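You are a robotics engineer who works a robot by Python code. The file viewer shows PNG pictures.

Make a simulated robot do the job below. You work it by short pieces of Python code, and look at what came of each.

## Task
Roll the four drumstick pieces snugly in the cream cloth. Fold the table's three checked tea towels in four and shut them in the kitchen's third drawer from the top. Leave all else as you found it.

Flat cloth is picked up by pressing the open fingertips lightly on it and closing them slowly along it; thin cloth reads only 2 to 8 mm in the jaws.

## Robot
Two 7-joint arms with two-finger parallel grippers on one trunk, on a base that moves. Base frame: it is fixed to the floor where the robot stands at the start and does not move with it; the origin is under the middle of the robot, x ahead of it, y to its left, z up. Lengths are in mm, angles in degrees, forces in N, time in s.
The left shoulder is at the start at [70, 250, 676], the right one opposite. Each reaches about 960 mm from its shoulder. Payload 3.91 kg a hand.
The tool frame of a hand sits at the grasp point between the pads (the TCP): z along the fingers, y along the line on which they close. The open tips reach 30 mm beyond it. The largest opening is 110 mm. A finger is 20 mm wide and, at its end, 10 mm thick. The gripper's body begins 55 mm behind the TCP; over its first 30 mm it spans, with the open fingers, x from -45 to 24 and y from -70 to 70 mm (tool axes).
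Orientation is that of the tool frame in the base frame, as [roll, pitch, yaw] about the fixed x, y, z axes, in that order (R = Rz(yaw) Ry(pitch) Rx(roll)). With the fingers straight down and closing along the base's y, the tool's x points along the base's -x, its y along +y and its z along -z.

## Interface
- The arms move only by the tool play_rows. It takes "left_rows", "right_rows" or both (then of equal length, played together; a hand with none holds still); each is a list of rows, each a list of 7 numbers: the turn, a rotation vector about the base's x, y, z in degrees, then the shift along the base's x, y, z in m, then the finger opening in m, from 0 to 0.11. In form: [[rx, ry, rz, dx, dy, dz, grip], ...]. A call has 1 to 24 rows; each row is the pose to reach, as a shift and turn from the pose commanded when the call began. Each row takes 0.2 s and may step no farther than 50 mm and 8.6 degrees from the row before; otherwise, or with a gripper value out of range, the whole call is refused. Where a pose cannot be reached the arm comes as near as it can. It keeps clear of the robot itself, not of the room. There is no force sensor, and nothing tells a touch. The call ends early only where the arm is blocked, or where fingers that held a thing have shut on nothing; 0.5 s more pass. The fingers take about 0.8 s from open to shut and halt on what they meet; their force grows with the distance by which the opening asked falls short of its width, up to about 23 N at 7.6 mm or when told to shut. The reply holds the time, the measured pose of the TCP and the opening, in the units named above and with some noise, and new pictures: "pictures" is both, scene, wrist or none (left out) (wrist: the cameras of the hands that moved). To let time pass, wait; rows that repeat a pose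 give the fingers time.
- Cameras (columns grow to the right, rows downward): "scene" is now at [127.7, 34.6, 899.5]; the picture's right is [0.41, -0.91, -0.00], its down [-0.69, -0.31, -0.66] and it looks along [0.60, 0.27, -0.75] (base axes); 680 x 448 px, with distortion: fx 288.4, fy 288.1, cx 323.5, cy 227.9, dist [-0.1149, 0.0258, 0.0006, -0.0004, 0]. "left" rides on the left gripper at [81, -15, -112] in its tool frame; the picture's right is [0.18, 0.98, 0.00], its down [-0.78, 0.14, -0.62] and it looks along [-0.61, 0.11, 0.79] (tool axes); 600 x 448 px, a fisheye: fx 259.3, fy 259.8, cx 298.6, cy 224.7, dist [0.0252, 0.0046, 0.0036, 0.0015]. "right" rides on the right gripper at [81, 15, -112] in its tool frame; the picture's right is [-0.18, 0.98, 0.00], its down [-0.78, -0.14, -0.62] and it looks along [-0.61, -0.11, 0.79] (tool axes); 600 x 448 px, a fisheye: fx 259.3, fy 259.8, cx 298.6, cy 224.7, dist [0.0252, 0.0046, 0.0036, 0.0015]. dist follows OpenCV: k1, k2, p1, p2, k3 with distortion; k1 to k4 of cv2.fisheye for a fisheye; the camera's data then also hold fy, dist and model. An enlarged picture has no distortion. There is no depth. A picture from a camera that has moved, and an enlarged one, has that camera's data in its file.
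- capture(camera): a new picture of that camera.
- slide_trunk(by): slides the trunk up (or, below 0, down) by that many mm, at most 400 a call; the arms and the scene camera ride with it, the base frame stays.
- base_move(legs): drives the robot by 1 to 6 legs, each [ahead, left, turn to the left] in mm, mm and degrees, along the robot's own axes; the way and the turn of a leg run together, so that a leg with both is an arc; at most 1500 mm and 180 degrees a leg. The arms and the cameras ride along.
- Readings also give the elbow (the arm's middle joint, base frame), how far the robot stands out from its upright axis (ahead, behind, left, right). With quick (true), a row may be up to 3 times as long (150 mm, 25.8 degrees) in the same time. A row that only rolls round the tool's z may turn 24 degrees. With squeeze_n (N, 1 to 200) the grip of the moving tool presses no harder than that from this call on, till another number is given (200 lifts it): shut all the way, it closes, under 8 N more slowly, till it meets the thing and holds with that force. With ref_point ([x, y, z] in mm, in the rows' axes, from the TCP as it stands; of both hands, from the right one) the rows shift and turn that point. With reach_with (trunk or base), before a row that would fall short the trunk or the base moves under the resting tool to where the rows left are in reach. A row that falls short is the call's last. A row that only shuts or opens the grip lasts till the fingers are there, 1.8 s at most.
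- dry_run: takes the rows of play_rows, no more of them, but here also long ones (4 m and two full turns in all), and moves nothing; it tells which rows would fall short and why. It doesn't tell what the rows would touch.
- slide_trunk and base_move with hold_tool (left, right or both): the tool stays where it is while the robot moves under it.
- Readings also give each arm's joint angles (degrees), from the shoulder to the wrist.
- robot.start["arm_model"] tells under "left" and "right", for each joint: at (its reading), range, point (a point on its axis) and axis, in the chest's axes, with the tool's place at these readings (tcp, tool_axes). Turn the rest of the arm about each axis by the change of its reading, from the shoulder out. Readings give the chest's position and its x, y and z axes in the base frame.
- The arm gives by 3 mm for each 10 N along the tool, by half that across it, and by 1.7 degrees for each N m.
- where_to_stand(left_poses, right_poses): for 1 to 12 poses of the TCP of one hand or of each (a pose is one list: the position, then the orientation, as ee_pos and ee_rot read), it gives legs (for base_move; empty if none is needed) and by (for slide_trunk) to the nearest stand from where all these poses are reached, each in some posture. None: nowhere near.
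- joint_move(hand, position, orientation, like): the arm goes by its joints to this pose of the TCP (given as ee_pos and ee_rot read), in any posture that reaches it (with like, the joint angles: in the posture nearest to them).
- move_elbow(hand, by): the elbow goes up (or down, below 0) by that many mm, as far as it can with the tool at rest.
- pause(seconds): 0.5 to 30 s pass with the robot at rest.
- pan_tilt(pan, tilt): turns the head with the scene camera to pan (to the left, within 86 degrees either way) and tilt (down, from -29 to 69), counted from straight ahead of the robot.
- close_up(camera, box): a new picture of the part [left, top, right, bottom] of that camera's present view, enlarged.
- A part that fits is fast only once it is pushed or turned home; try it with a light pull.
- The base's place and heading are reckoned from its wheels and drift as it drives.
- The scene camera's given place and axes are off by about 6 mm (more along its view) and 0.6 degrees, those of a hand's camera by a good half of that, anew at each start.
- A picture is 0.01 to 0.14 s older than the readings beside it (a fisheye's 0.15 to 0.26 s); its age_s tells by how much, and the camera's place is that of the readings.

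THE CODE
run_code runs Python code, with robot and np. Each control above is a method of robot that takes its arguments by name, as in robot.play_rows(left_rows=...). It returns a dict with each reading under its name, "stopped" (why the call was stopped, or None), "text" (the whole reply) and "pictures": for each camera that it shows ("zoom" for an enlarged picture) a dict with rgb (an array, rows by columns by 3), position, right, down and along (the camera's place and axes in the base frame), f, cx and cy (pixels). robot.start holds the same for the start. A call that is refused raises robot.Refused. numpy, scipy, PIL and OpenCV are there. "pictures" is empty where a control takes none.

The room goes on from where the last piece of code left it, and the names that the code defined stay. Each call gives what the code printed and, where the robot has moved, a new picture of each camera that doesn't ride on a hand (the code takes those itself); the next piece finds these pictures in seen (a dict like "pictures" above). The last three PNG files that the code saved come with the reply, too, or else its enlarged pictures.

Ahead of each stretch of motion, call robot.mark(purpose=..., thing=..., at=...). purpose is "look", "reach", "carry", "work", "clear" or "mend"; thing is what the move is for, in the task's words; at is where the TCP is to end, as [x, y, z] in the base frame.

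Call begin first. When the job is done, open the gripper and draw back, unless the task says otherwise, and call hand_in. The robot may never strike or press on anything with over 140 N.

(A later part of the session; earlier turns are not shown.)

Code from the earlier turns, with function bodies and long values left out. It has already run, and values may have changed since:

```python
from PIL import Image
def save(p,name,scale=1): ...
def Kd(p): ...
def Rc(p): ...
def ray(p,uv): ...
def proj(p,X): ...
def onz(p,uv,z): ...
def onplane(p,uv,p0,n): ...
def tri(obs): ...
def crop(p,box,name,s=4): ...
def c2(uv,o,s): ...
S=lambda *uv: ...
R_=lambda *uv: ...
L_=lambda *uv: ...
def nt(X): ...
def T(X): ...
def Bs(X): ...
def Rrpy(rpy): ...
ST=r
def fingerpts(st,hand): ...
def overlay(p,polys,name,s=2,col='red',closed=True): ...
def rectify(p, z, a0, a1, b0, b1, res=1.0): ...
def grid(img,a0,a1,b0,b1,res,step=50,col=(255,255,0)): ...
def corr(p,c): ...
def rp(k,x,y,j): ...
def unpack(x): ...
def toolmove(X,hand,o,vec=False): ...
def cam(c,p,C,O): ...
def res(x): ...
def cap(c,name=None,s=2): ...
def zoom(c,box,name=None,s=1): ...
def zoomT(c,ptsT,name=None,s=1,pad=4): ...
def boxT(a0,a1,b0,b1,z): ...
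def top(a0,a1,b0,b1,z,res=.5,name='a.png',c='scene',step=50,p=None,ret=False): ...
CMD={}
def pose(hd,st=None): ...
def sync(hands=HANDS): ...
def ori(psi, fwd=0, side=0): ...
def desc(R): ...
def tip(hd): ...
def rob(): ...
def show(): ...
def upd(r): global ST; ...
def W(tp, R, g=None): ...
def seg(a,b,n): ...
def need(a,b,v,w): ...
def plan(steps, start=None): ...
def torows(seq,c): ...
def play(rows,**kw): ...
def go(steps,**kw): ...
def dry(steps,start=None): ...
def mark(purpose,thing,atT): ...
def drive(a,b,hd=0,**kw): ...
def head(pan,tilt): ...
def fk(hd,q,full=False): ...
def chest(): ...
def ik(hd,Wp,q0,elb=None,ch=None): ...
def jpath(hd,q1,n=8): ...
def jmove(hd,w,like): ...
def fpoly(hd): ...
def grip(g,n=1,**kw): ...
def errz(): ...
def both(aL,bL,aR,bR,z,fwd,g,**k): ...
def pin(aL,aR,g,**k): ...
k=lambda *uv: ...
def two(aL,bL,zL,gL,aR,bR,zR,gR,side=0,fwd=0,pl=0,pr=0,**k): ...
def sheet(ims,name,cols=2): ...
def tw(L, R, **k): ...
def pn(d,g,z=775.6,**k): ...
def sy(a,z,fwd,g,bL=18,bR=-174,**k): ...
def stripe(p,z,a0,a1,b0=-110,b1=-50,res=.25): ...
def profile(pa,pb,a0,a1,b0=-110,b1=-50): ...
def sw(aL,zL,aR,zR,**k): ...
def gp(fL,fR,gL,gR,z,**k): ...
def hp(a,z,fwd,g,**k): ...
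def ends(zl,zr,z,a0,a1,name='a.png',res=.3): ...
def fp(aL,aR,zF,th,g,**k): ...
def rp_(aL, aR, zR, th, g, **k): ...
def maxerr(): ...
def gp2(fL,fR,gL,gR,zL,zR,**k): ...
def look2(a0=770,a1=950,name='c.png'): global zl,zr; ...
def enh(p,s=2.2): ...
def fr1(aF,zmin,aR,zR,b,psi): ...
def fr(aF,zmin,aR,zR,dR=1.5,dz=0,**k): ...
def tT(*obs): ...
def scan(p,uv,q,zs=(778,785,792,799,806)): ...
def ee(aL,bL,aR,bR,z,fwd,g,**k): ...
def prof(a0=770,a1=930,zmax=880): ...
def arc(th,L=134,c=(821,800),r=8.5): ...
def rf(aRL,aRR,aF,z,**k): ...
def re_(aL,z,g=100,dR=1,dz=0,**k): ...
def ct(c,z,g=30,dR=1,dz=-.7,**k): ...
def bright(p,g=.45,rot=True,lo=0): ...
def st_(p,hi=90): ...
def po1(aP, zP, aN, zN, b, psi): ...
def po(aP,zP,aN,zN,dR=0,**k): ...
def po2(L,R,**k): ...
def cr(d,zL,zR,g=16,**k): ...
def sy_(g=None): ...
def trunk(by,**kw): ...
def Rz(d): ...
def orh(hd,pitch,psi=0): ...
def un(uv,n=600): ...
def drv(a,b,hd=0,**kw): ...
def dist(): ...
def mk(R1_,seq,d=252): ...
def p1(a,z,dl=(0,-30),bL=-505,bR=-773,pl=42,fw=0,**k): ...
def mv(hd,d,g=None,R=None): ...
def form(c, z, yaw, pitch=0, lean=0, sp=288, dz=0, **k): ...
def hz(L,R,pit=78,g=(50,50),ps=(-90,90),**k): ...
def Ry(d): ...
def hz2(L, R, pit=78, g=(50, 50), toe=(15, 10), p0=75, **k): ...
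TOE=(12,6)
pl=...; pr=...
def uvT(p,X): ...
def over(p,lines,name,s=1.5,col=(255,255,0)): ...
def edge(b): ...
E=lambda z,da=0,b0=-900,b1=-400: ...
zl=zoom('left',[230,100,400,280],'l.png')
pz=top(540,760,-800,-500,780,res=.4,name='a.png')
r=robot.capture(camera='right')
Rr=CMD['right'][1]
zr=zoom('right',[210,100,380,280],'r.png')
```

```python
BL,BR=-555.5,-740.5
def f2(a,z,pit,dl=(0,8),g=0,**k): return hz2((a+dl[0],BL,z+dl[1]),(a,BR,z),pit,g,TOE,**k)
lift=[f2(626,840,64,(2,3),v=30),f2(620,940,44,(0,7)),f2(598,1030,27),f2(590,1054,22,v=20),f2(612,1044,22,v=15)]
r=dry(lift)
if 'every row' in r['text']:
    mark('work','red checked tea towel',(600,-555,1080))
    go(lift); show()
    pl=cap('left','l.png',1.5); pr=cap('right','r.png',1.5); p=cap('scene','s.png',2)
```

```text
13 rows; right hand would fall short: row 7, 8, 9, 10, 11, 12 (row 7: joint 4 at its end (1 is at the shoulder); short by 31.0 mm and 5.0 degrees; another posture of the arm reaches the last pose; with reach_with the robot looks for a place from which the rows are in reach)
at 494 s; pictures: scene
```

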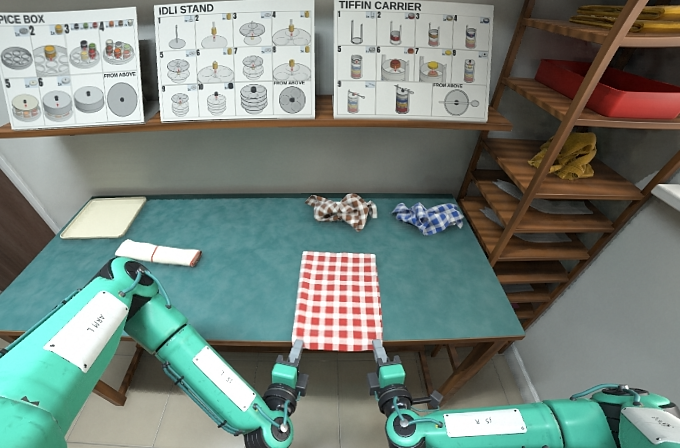

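```python
lift=[f2(632,835,55,(2,3),v=30,w=8.4),f2(632,930,30,(0,7),w=8.4),f2(605,1025,10,w=8.4),f2(592,1054,6,v=20),f2(612,1044,6,v=15)]
r=dry(lift)
if 'every row' in r['text']:
    mark('work','red checked tea towel',(608,-550,1082))
    go(lift); show()
    pl=cap('left','l.png',1.5); pr=cap('right','r.png',1.5); p=cap('scene','s.png',2)
```

```text
13 rows; every row is in reach
left tip [ 612.1 -555.4 1052.3] ori [266.8  -5.4  11.8] open 2.6 err [0.3 0.2 0.3] q [101  37 -95 128  92 -74  -2] elb [ 573. -141. 1290.]
right tip [ 611.6 -740.9 1044.1] ori [92.  -5.8 -5.5] open 3.0 err [-0.3 -0.3  0.1] q [  76   42  -68  131   84 -100   -6] elb [  547. -1115.  1162.]
t 497.6 rob [ 172.1 -611.7   -0.1] chest z 1228.9 stopped None
at 499 s; pictures: scene, l.png, r.png, s.png
```

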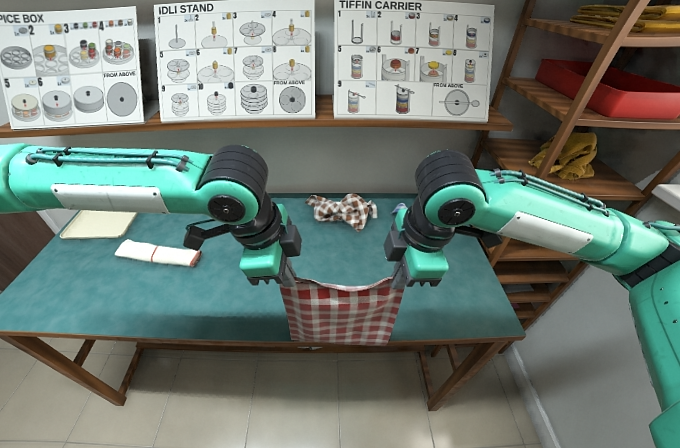

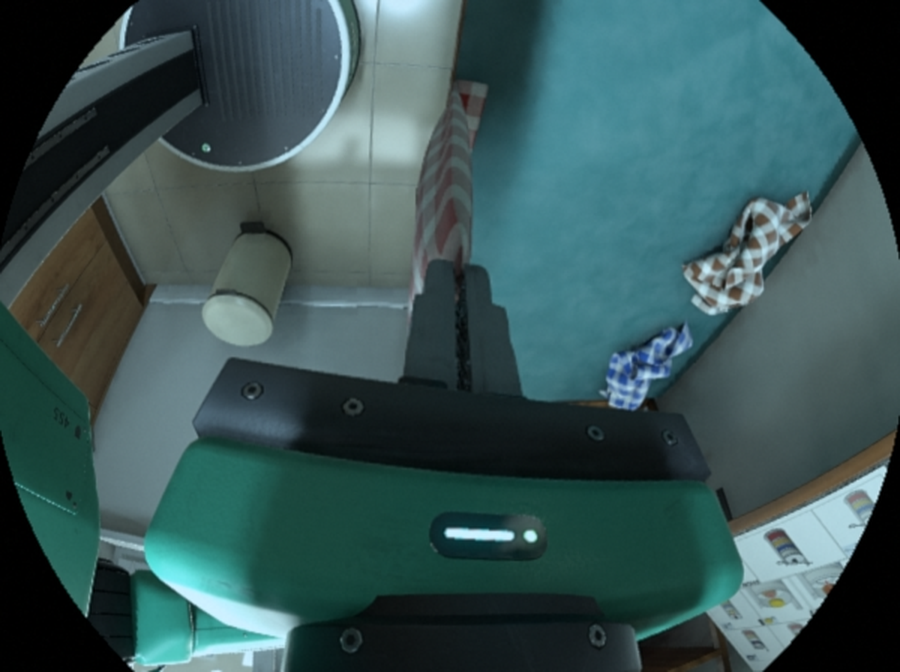

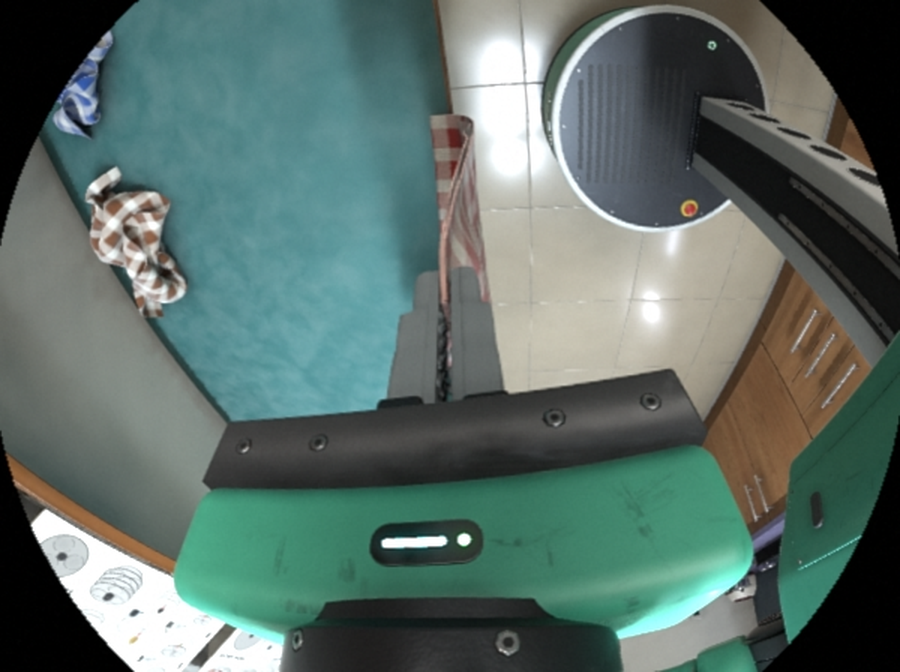

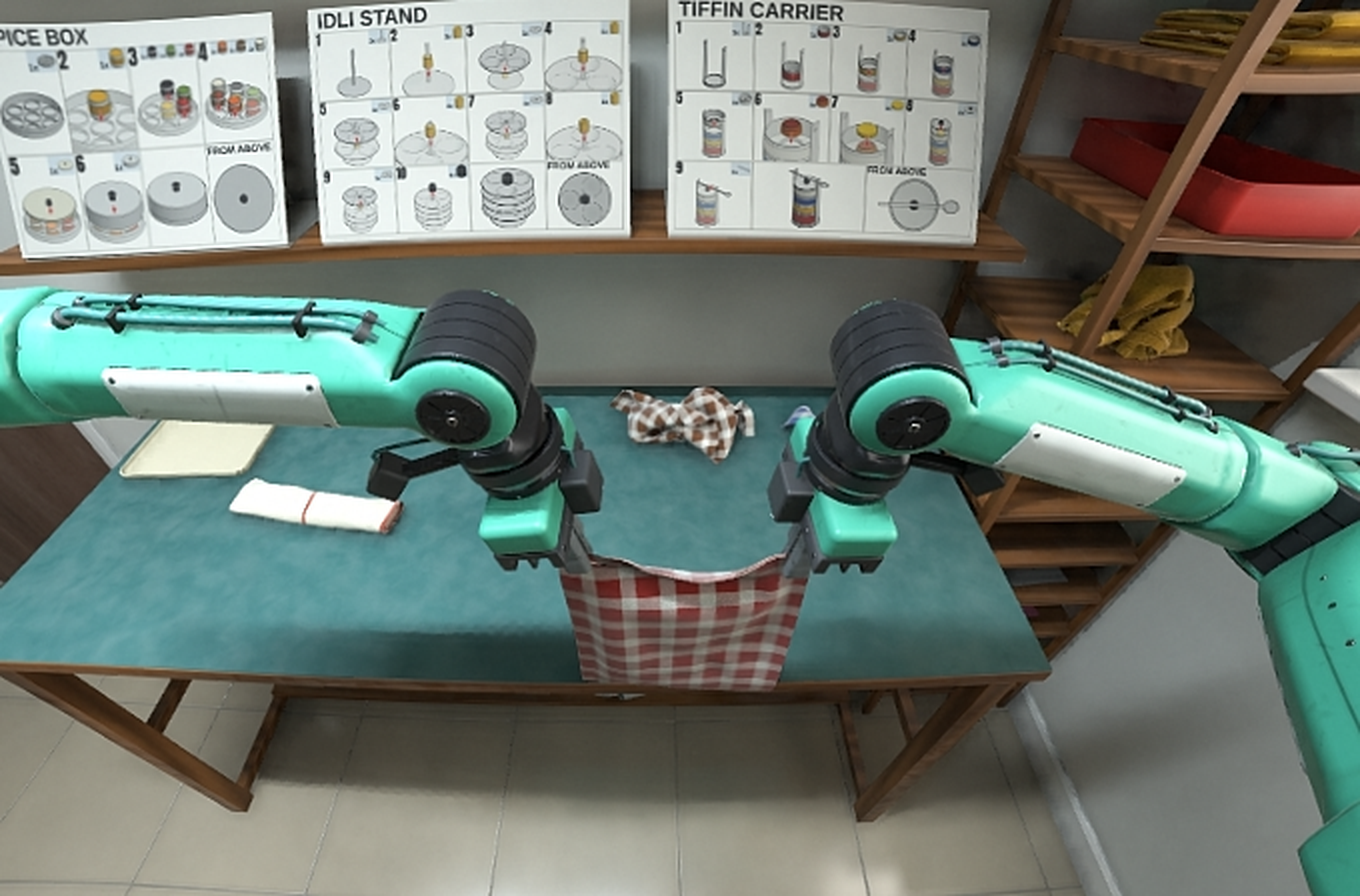

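```python
print(T(onz(pl,[(487/1.5,84/1.5)],779)).round(),T(onz(pr,[(431/1.5,116/1.5)],779)).round())
lift=[f2(598,1082,6,v=22),f2(594,1060,6,v=20),f2(612,1046,6,v=15)]
r=dry(lift)
if 'every row' in r['text']:
    mark('work','red checked tea towel',(608,-550,1082))
    go(lift); show()
    pl=cap('left','l.png',1.5); pr=cap('right','r.png',1.5); p=zoom('scene',[250,250,450,390],'s.png')
```

```text
[[ 666. -535.  779.]] [[ 650. -760.  779.]]
6 rows; every row is in reach
left tip [ 611.7 -555.6 1053.9] ori [266.8  -5.4  11.8] open 2.6 err [-0.1  0.  -0.1] q [101  37 -94 128  92 -75  -2] elb [ 572. -140. 1288.]
right tip [ 611.7 -740.5 1045.2] ori [92.  -5.7 -5.5] open 3.0 err [-0.2  0.1 -0.8] q [ 80  42 -72 131  86 -98  -6] elb [  548. -1120.  1179.]
t 500.3 rob [ 172.2 -611.7   -0.1] chest z 1228.3 stopped None
at 502 s; pictures: scene, l.png, r.png, s.png
```

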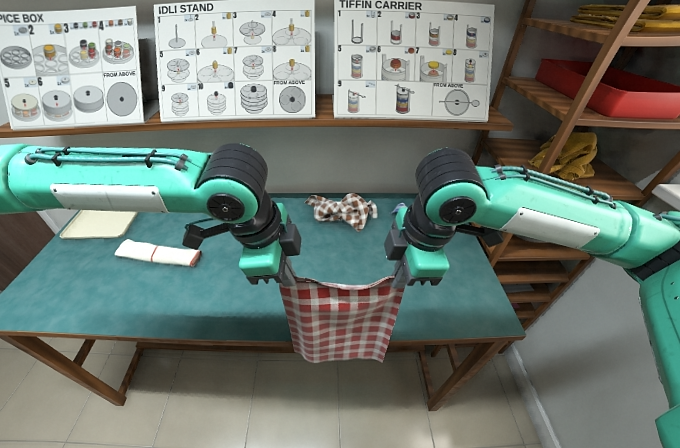

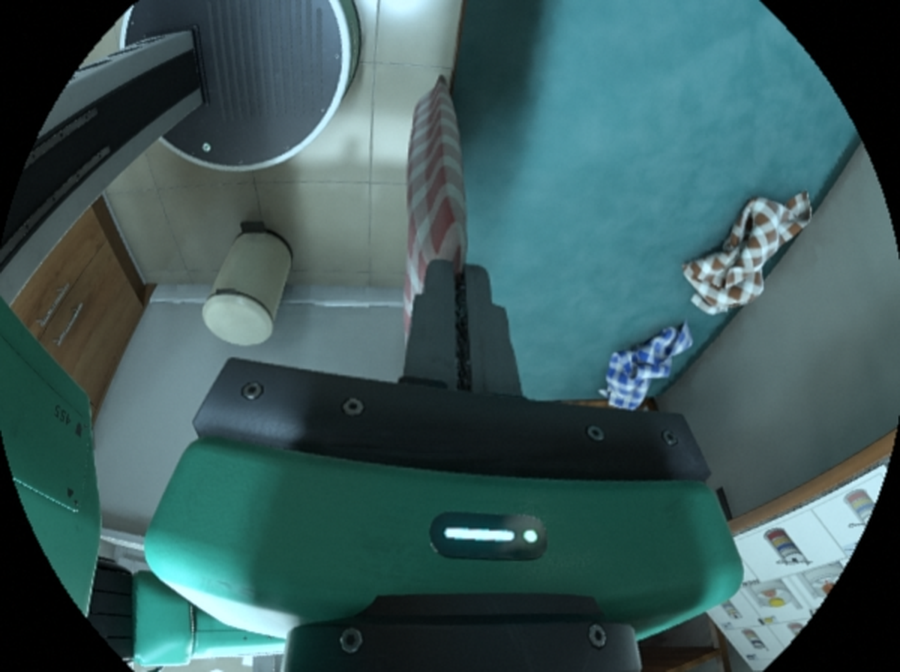

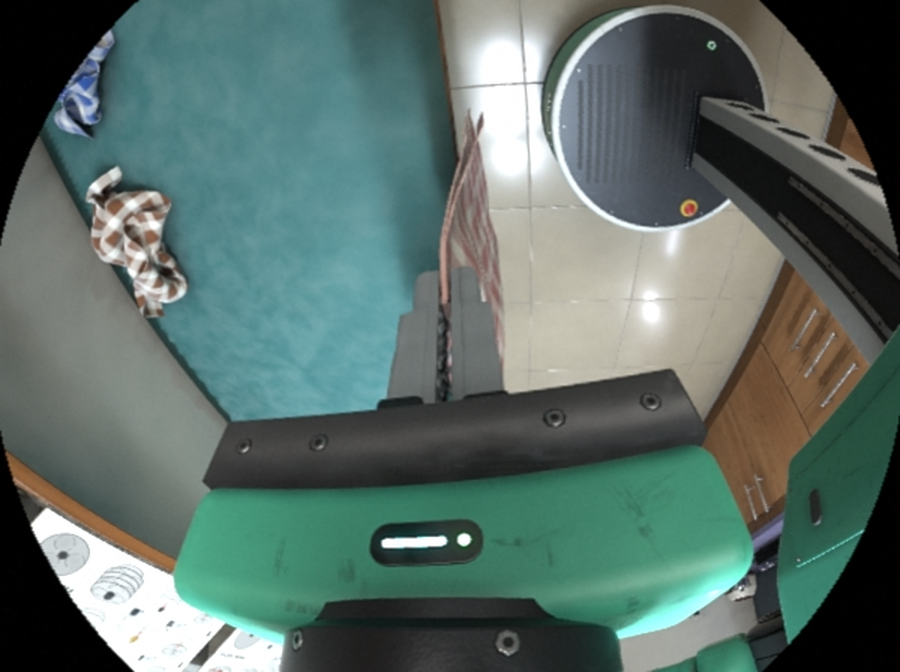

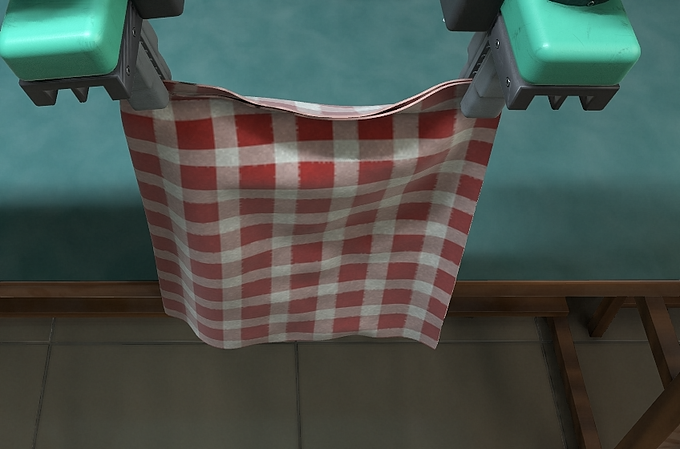

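```python
BL,BR=-554.5,-741.5
dr=[f2(630,1028,6,(0,8),v=25),f2(680,1018,10,(1,8),v=30),f2(735,993,15,(4,7),v=30),f2(775,955,20,(6,6),v=30),f2(795,920,24,(7,4),v=25)]
r=dry(dr)
if 'every row' in r['text']:
    mark('work','red checked tea towel',(790,-550,950))
    go(dr); show()
    pl=cap('left','l.png',1.5); pr=cap('right','r.png',1.5); pz=top(540,860,-820,-480,779,res=.4,name='a.png')
```

```text
11 rows; every row is in reach
left tip [ 801.5 -554.7  923.8] ori [266.8 -23.3  11.8] open 2.6 err [-0.4 -0.1 -0.1] q [  88   32 -104  105   63  -59  -13] elb [ 596. -170. 1216.]
right tip [ 794.6 -740.9  920. ] ori [ 91.9 -23.6  -5.6] open 3.0 err [-0.3  0.7  0.1] q [ 70  39 -81 109  54 -77 -22] elb [  548. -1099.  1122.]
t 505.7 rob [ 172.1 -611.7   -0.1] chest z 1229.7 stopped None
at 506 s; pictures: scene, l.png, r.png, a.png
```

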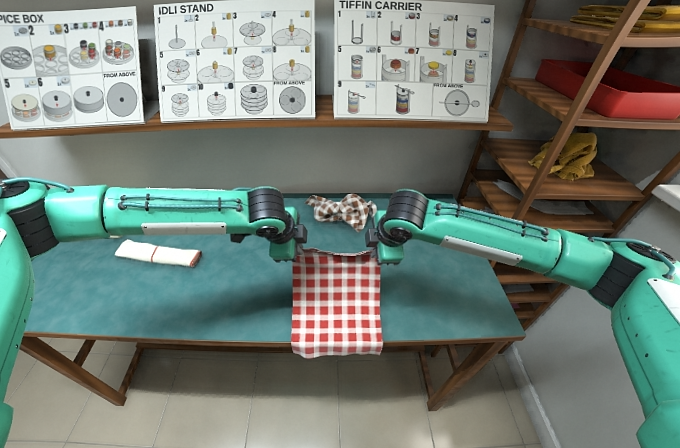

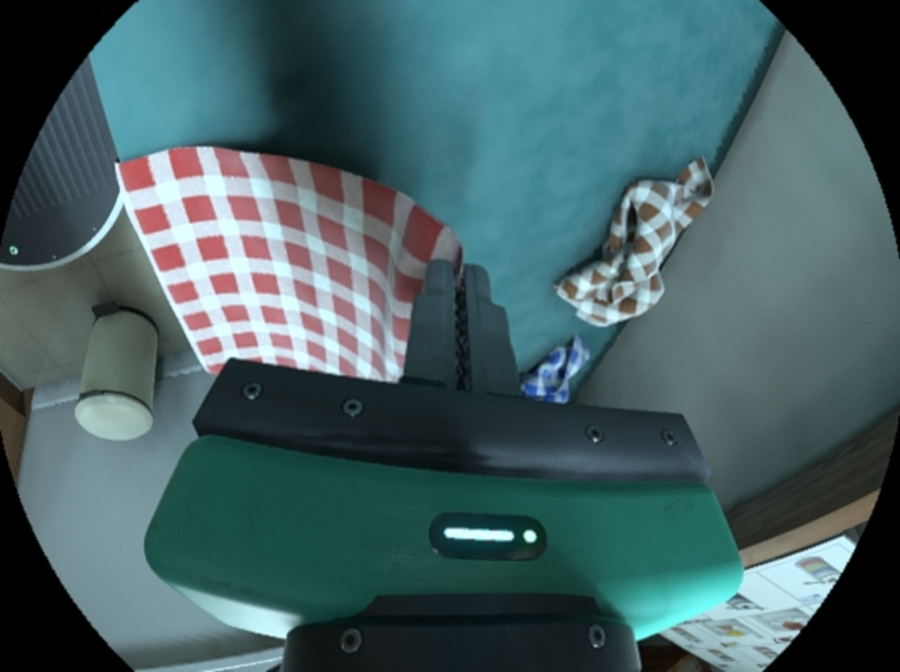

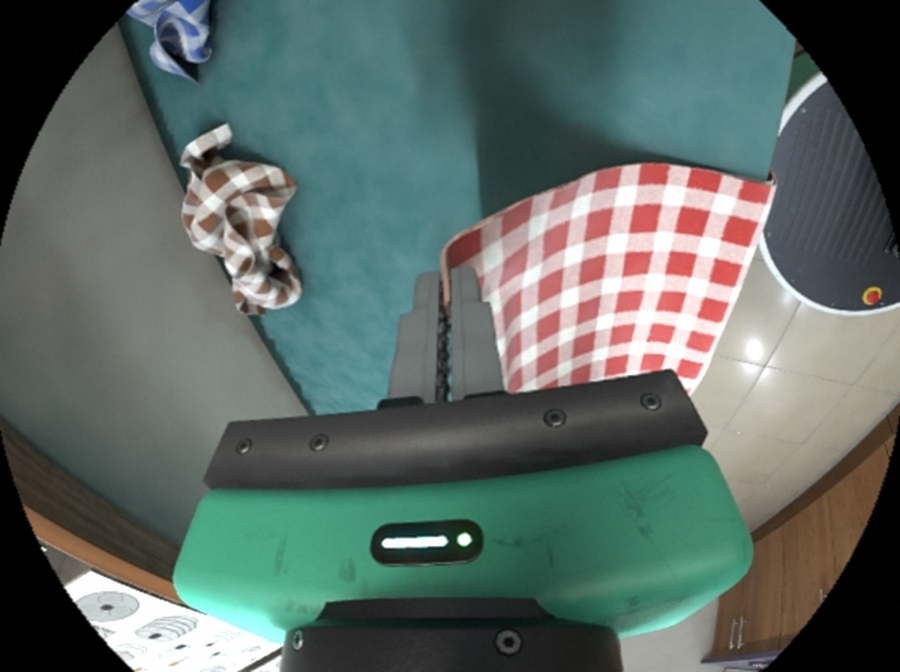

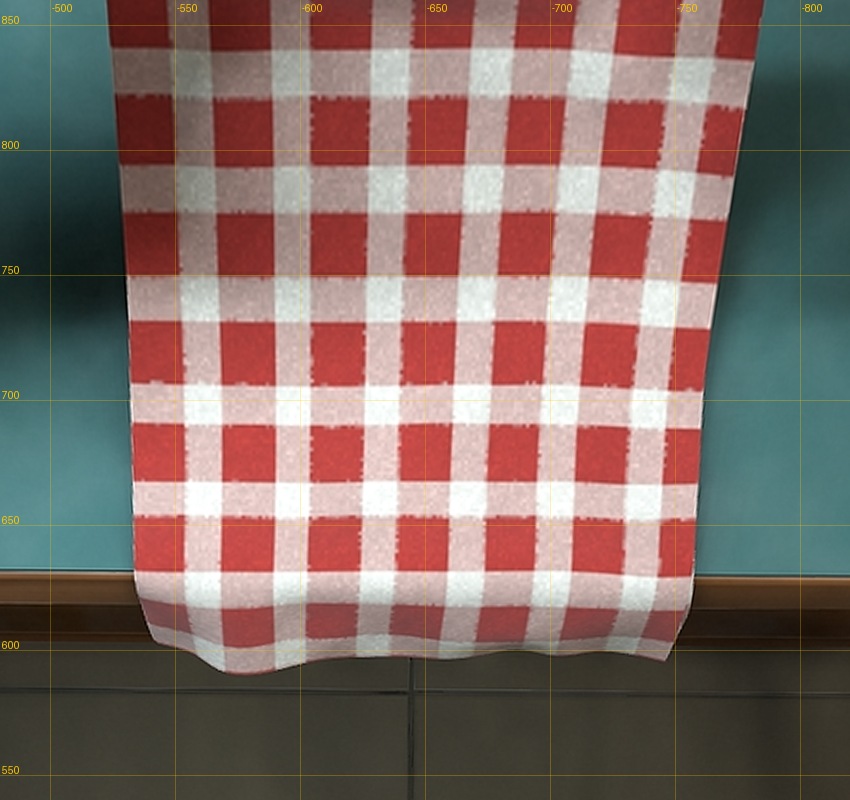

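```python
dr=[f2(821,920,24,(7,4),v=14)]
mark('work','red checked tea towel',(816,-550,950))
go(dr); show()
pz=top(540,860,-820,-480,779,res=.4,name='a.png')
```

```text
left tip [ 828.  -554.5  923.4] ori [266.8 -23.5  11.7] open 2.6 err [ 0.   0.1 -0.6] q [  88   31 -104  100   65  -58  -17] elb [ 600. -178. 1214.]
right tip [ 820.8 -740.6  919.8] ori [ 91.9 -23.6  -5.7] open 3.0 err [-0.1  0.9 -0.2] q [ 70  37 -81 104  55 -76 -26] elb [  556. -1090.  1122.]
t 506.6 rob [ 172.1 -611.7   -0.1] chest z 1229.9 stopped None
at 507 s; pictures: scene, a.png
```

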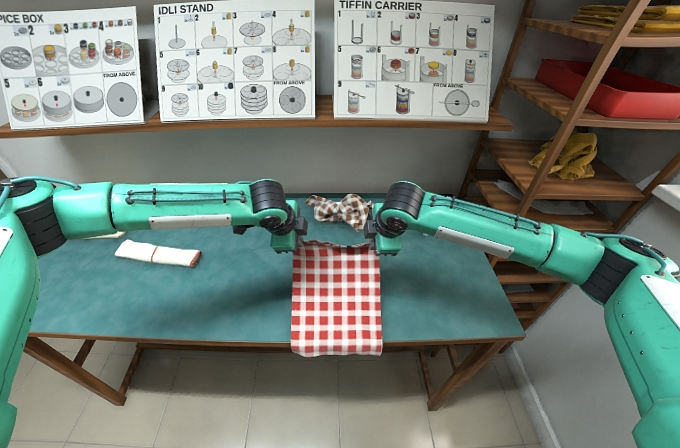

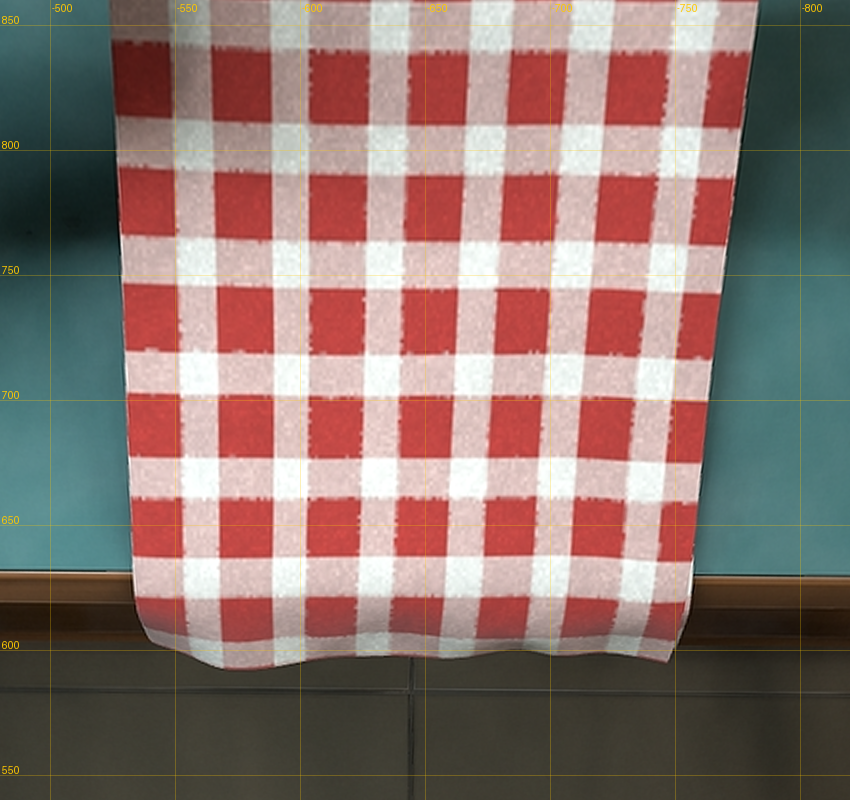

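```python
dr=[f2(841,920,24,(7,4),v=10)]
mark('work','red checked tea towel',(836,-550,950))
go(dr); show()
pz=top(540,860,-820,-480,779,res=.4,name='a.png')
```

```text
left tip [ 847.6 -554.8  924.3] ori [266.8 -23.5  11.8] open 2.6 err [-0.3 -0.2  0.3] q [  88   30 -103   97   66  -57  -20] elb [ 603. -184. 1213.]
right tip [ 841.1 -741.1  920. ] ori [ 91.8 -23.8  -5.6] open 3.0 err [0.2 0.5 0. ] q [ 71  36 -80 100  56 -75 -28] elb [  561. -1082.  1123.]
t 507.9 rob [ 172.1 -611.7   -0.1] chest z 1229.9 stopped None
at 508 s; pictures: scene, a.png
```

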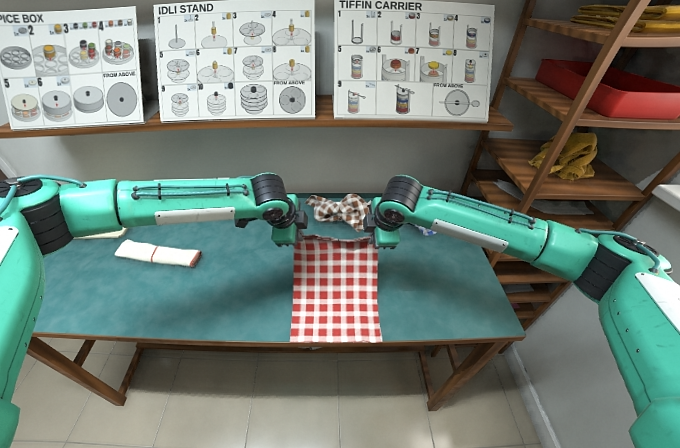

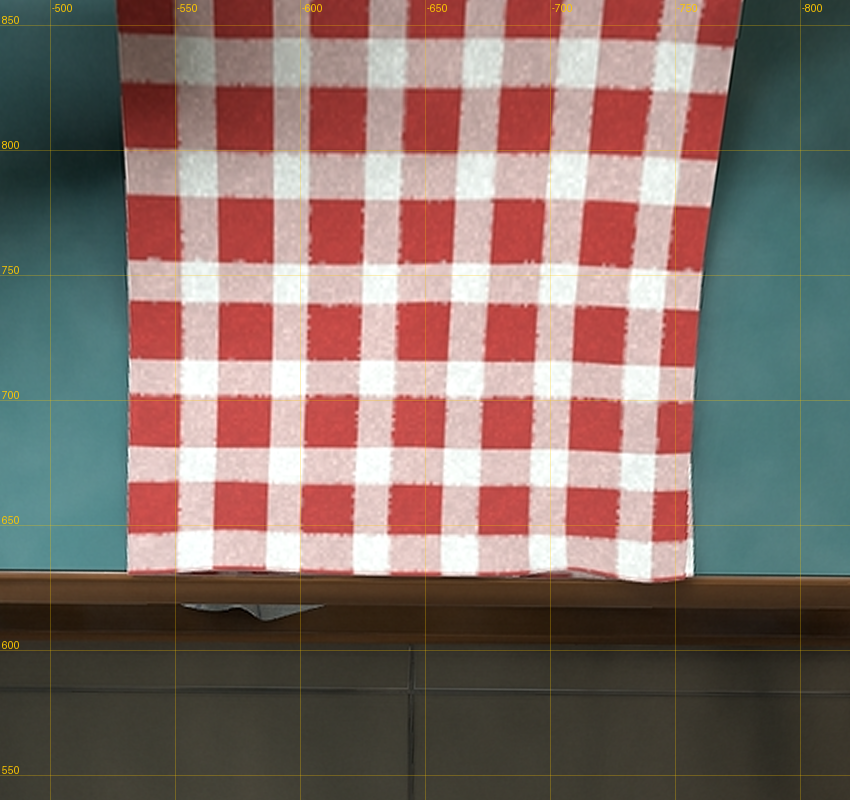

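```python
dr=[f2(775,985,18,(5,6),v=40),f2(695,1045,10,(2,8),v=40),f2(620,1072,6,(0,8),v=35),f2(600,1066,6,(0,8),v=20),f2(606,1046,6,(0,8),v=15),f2(648,1044,8,(0,8),v=22),f2(687,1040,10,(1,8),v=22),f2(741,1012,15,(4,7),v=25),f2(775,968,20,(6,6),v=25),f2(790,924,24,(7,4),v=25)]
r=dry(dr)
if 'every row' in r['text']:
    mark('mend','red checked tea towel',(785,-550,954))
    go(dr); show()
    pz=top(540,860,-820,-480,779,res=.4,name='a.png')
```

```text
25 rows; every row is in reach
left tip [ 795.9 -554.7  928.1] ori [266.7 -23.3  11.7] open 2.6 err [-0.9 -0.1  0.2] q [  89   32 -104  106   63  -60  -12] elb [ 594. -167. 1217.]
right tip [ 788.8 -741.   923.8] ori [ 92.  -23.5  -5.6] open 3.0 err [-1.   0.6 -0.1] q [ 70  39 -81 110  54 -78 -22] elb [  548. -1101.  1120.]
t 514.7 rob [ 172.1 -611.7   -0.1] chest z 1227.2 stopped None
at 515 s; pictures: scene, a.png
```

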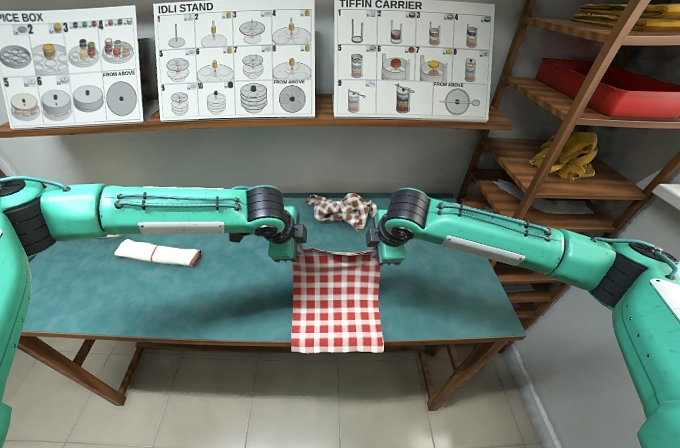

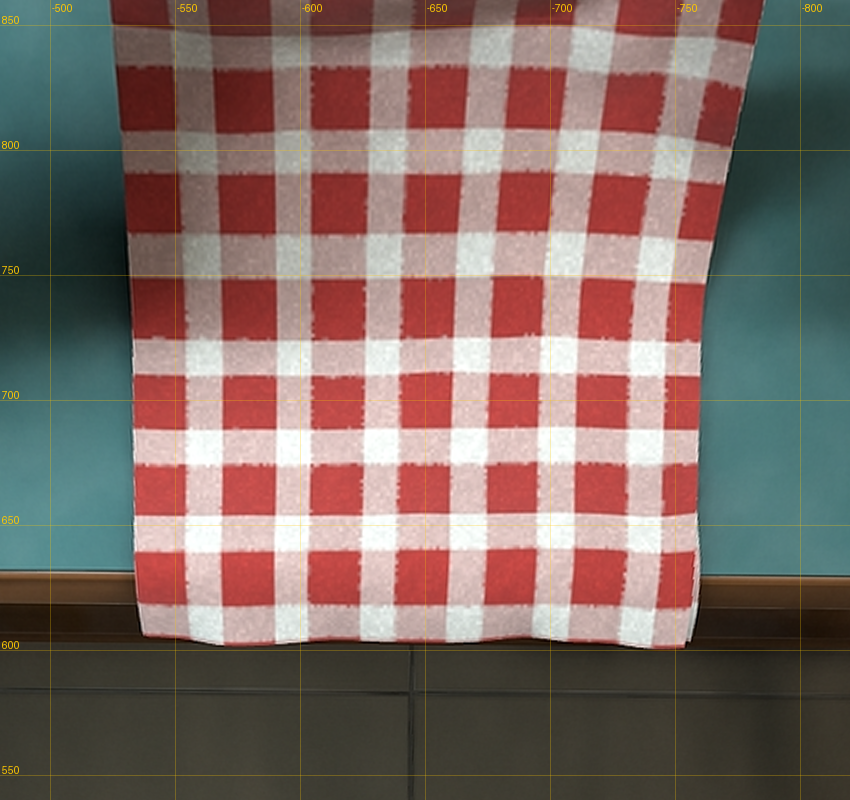

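```python
fb=[f2(782,888,30,(4,4),v=25),f2(738,880,40,(0,4),v=25),f2(690,852,50,(-4,3),v=25),f2(650,817,58,(-7,1),v=22),f2(626,794,62,(-8,0),v=15)]
r=dry(fb)
if 'every row' in r['text']:
    mark('work','red checked tea towel',(592,-550,808))
    go(fb); show()
    zl=zoom('left',[200,60,420,280],'l.png'); zr=zoom('right',[180,60,400,280],'r.png')
    pz=top(540,860,-820,-480,781,res=.4,name='a.png')
```

```text
14 rows; every row is in reach
left tip [ 616.9 -554.8  794.2] ori [266.8 -61.3  11.8] open 2.6 err [-1.  -0.1  0.4] q [  58   29 -123  123  -24  -89   24] elb [ 544. -185. 1031.]
right tip [ 625.4 -741.3  794.7] ori [ 91.5 -61.7  -5.8] open 3.0 err [-0.5  0.2  0.9] q [  39   43 -101  125  -31  -81   10] elb [  433. -1123.   989.]
t 518.1 rob [ 172.1 -611.7   -0.1] chest z 1228.2 stopped None
at 518 s; pictures: scene, l.png, r.png, a.png
```

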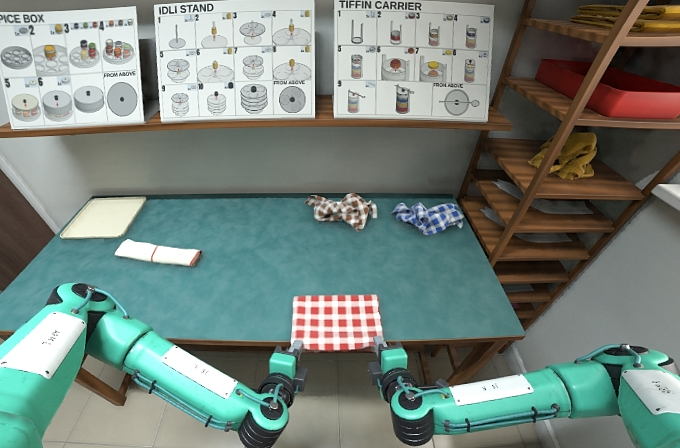

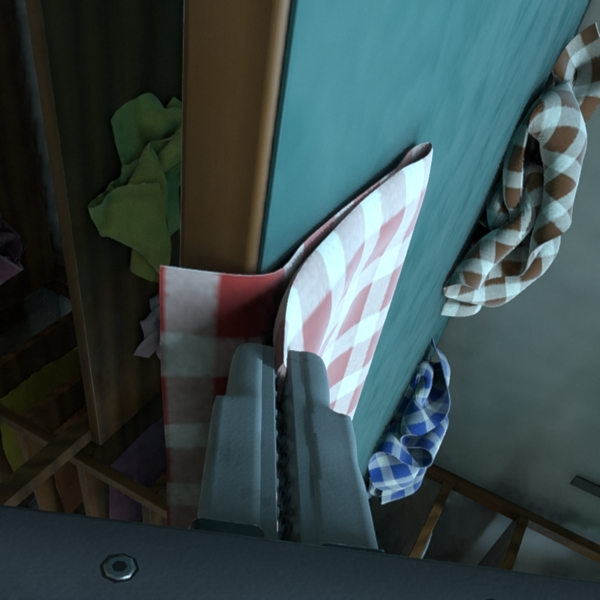

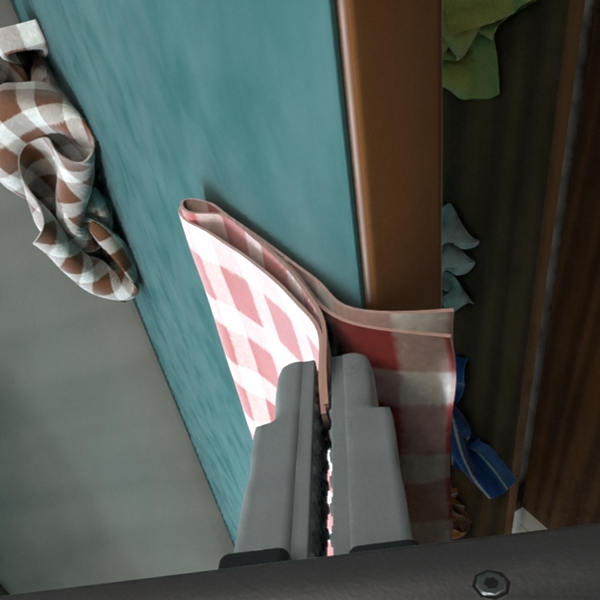

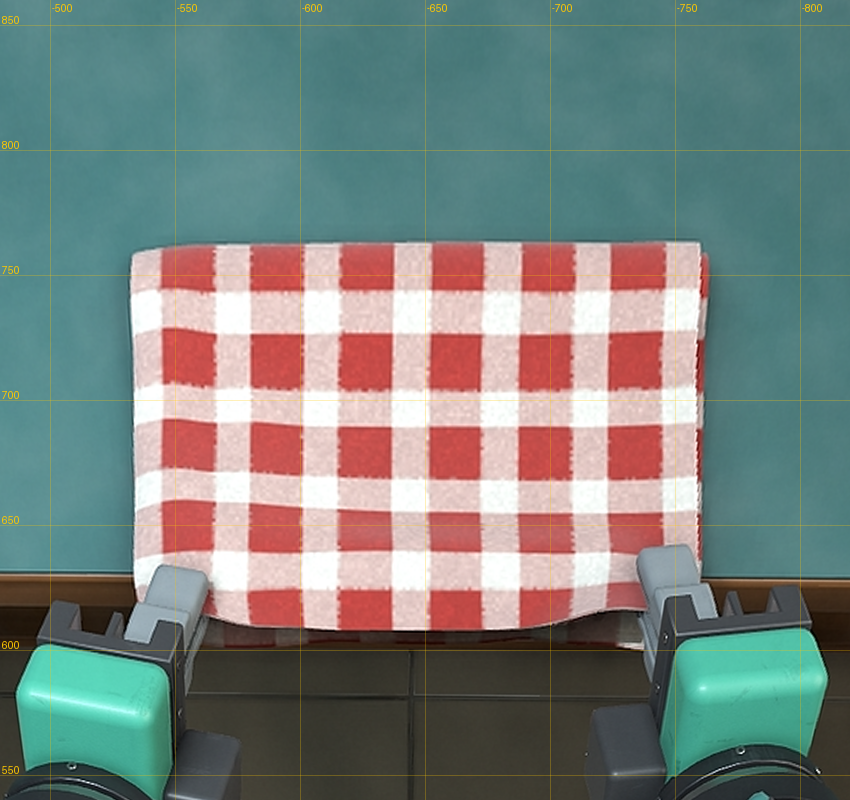

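```python
mark('clear','red checked tea towel',(545,-550,815))
grip(dict(left=14,right=14)); print(ST['left_opening'],ST['right_opening'])
out=[f2(595,794,66,(-6,0),g=20,v=16),f2(560,805,66,(0,0),g=40,v=30)]
r=dry(out)
if 'every row' in r['text'] and min(ST['left_opening'],ST['right_opening'])>10:
    go(out); show()
    zl=zoom('left',[200,60,420,280],'l.png'); zr=zoom('right',[180,60,400,280],'r.png')
    pz=top(540,860,-820,-480,781,res=.4,name='a.png')
print(ST['text'][:1500])
```

```text
13.6 14.0
4 rows; every row is in reach
left tip [ 559.7 -554.6  804.9] ori [266.7 -65.4  11.9] open 39.6 err [-0.2  0.1 -0. ] q [  48   30 -121  127  -36  -96   17] elb [ 502. -177.  983.]
right tip [ 559.8 -741.5  805.2] ori [ 91.9 -65.6  -5.7] open 40.0 err [-0.1  0.1  0.3] q [  33   43 -106  130  -44  -89    9] elb [  405. -1123.   969.]
t 520.3 rob [ 172.1 -611.7   -0.1] chest z 1227.7 stopped None
clock: 520.3
left_ee_pos: [-677.9, 353.9, 817.1]
left_ee_rot: [114.1, 1.9, -83.9]
left_opening: 39.6
left_joint angles: [48.0, 30.4, -120.9, 126.9, -36.0, -95.8, 16.8]
left_elbow: [-531.8, 11.1, 983.1]
right_ee_pos: [-739.0, 540.2, 817.5]
right_ee_rot: [-114.3, 0.6, 114.2]
right_opening: 40.0
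right_joint angles: [33.0, 43.0, -105.5, 129.6, -43.7, -88.7, 9.3]
right_elbow: [-736.0, 939.9, 969.1]
left joints allow a turn about the tool's z of: [210.0, -260.0]
right joints allow a turn about the tool's z of: [270.0, -210.0]
trunk travel left (down, up): [-664.0, 276.0]
robot x, y, heading: [-355.0, 527.0, -161.9]
stands out: [410.0, 290.0, 520.0, 590.0]
chest position: [-361.0, 527.5, 1227.7]
chest axes: [[-0.9509, -0.3094, -0.0026], [0.3094, -0.9509, 0.0003], [-0.0025, -0.0005, 1.0]]
head pan, tilt: [0.0, 42.0]
at 520 s; pictures: scene, l.png, r.png, a.png
```

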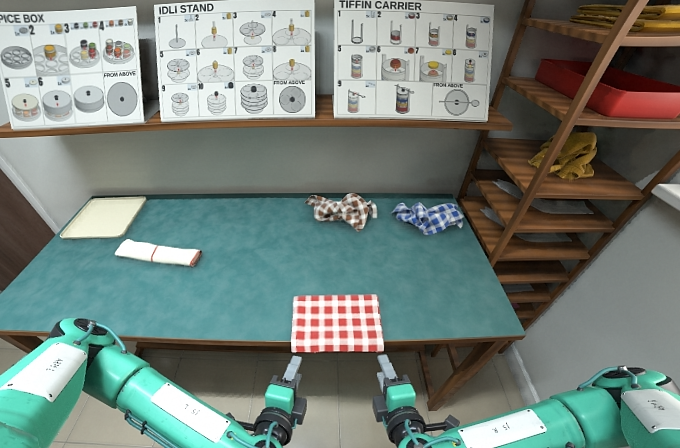

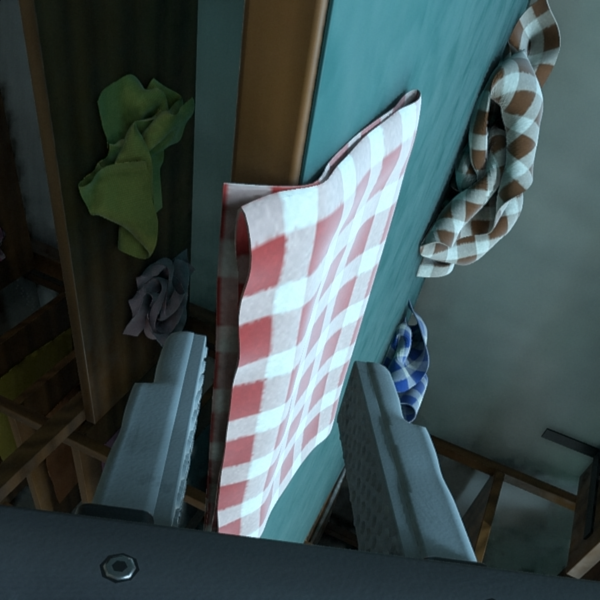

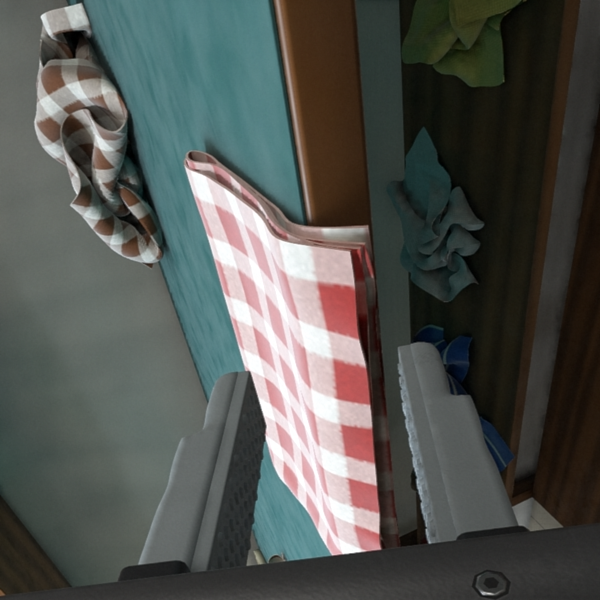

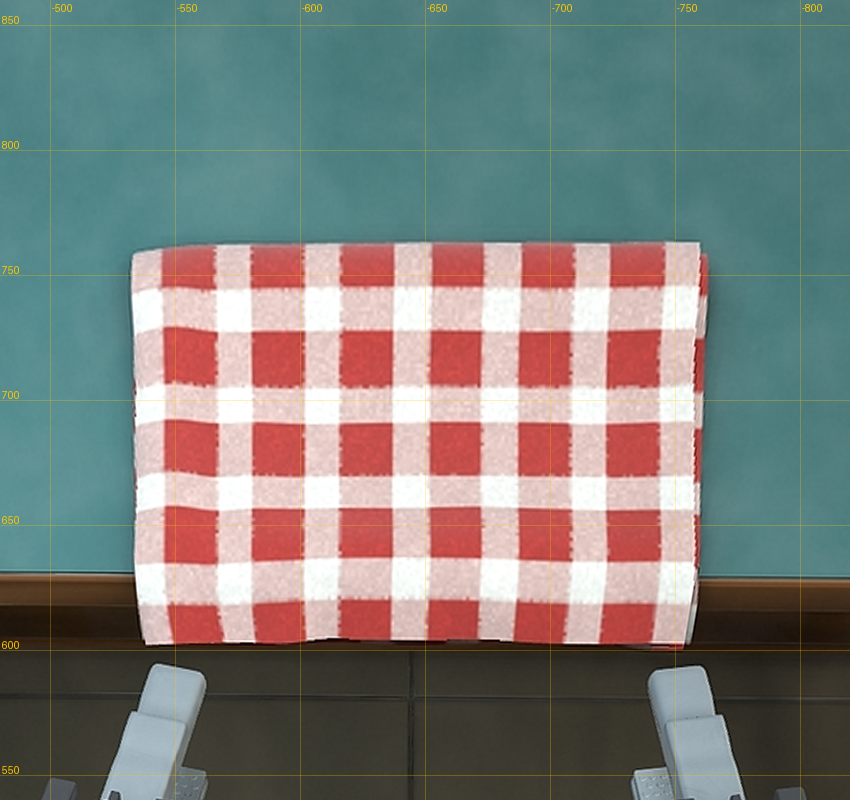

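```python
def legs_for(wps,c=None):
    c=np.array(rob() if c is None else c,float); L=[]
    for a,b,h in wps:
        th=np.radians(h-c[2]); d=np.array([a,b])-c[:2]; k=1 if abs(th)<1e-6 else th/(2*np.sin(th/2))
        t=np.radians(c[2])+th/2
        L.append([float(k*(d[0]*np.cos(t)+d[1]*np.sin(t))),float(k*(-d[0]*np.sin(t)+d[1]*np.cos(t))),float(h-c[2])]); c=np.array([a,b,h],float)
    return L
def route(wps,h0=None,**kw):
    c=rob()
    if h0 is not None: c[2]+=360*round((h0-c[2])/360)
    r=upd(robot.base_move(legs=legs_for(wps,c),**kw)); sy_(); return r
print(legs_for([(110,-480,70)]))
mark('reach','third drawer from the top',(-490,-24,465))
route([(110,-480,70)]); show()
p=cap('scene','s.png',2)
```

```text
[[26.054884550177764, 152.879357029045, 70.14999999999998]]
left tip [192.  -96.8 804.9] ori [303.6 -51.2 -49.4] open 39.6 err [0. 0. 0.] q [  48   30 -121  127  -36  -96   17] elb [-181.  -18.  984.]
right tip [ 367.  -162.2  805.1] ori [147.4 -28.8 -62. ] open 40.0 err [0. 0. 0.] q [  33   43 -106  130  -44  -89    9] elb [ 670. -442.  969.]
t 523.5 rob [ 111.9 -479.    69.1] chest z 1227.5 stopped None
at 524 s; pictures: scene, s.png
```

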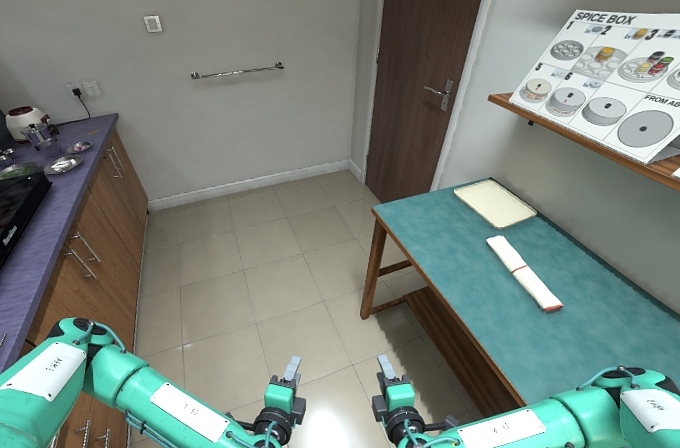

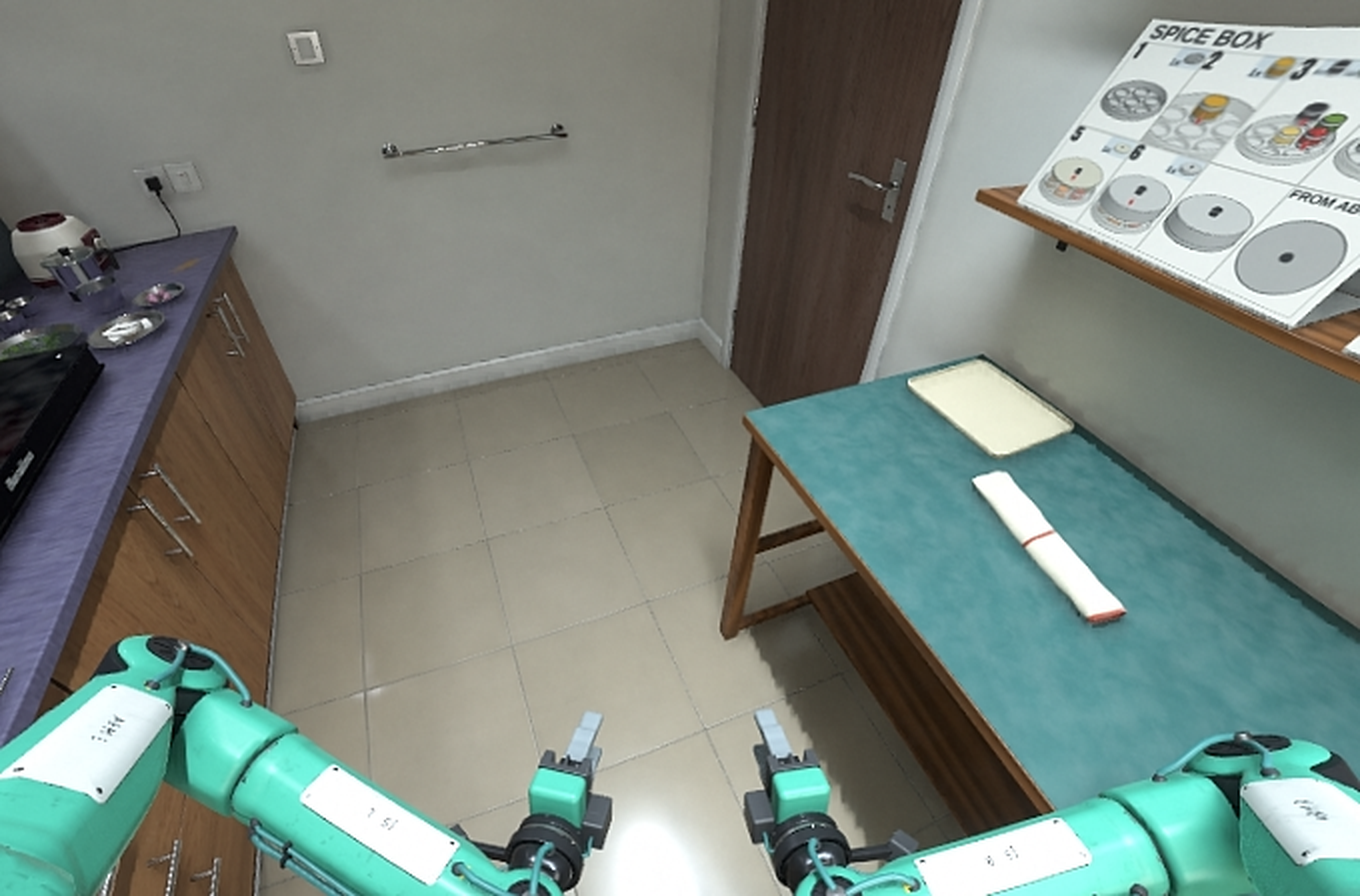

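```python
route([(160,-330,125),(190,-190,180)]); show()
p=cap('scene','s.png',2)
```

```text
left tip [-192.8 -252.   805.4] ori [ 86.9  65.4 -11.5] open 39.6 err [0. 0. 0.] q [  48   30 -121  127  -36  -96   17] elb [-132. -628.  984.]
right tip [-194.3  -65.2  805.5] ori [272.1  65.7   6.1] open 40.0 err [0. 0. 0.] q [  33   43 -106  130  -44  -89    9] elb [-42. 318. 969.]
t 528.9 rob [ 189.8 -192.6 -179.5] chest z 1227.4 stopped None
at 529 s; pictures: scene, s.png
```

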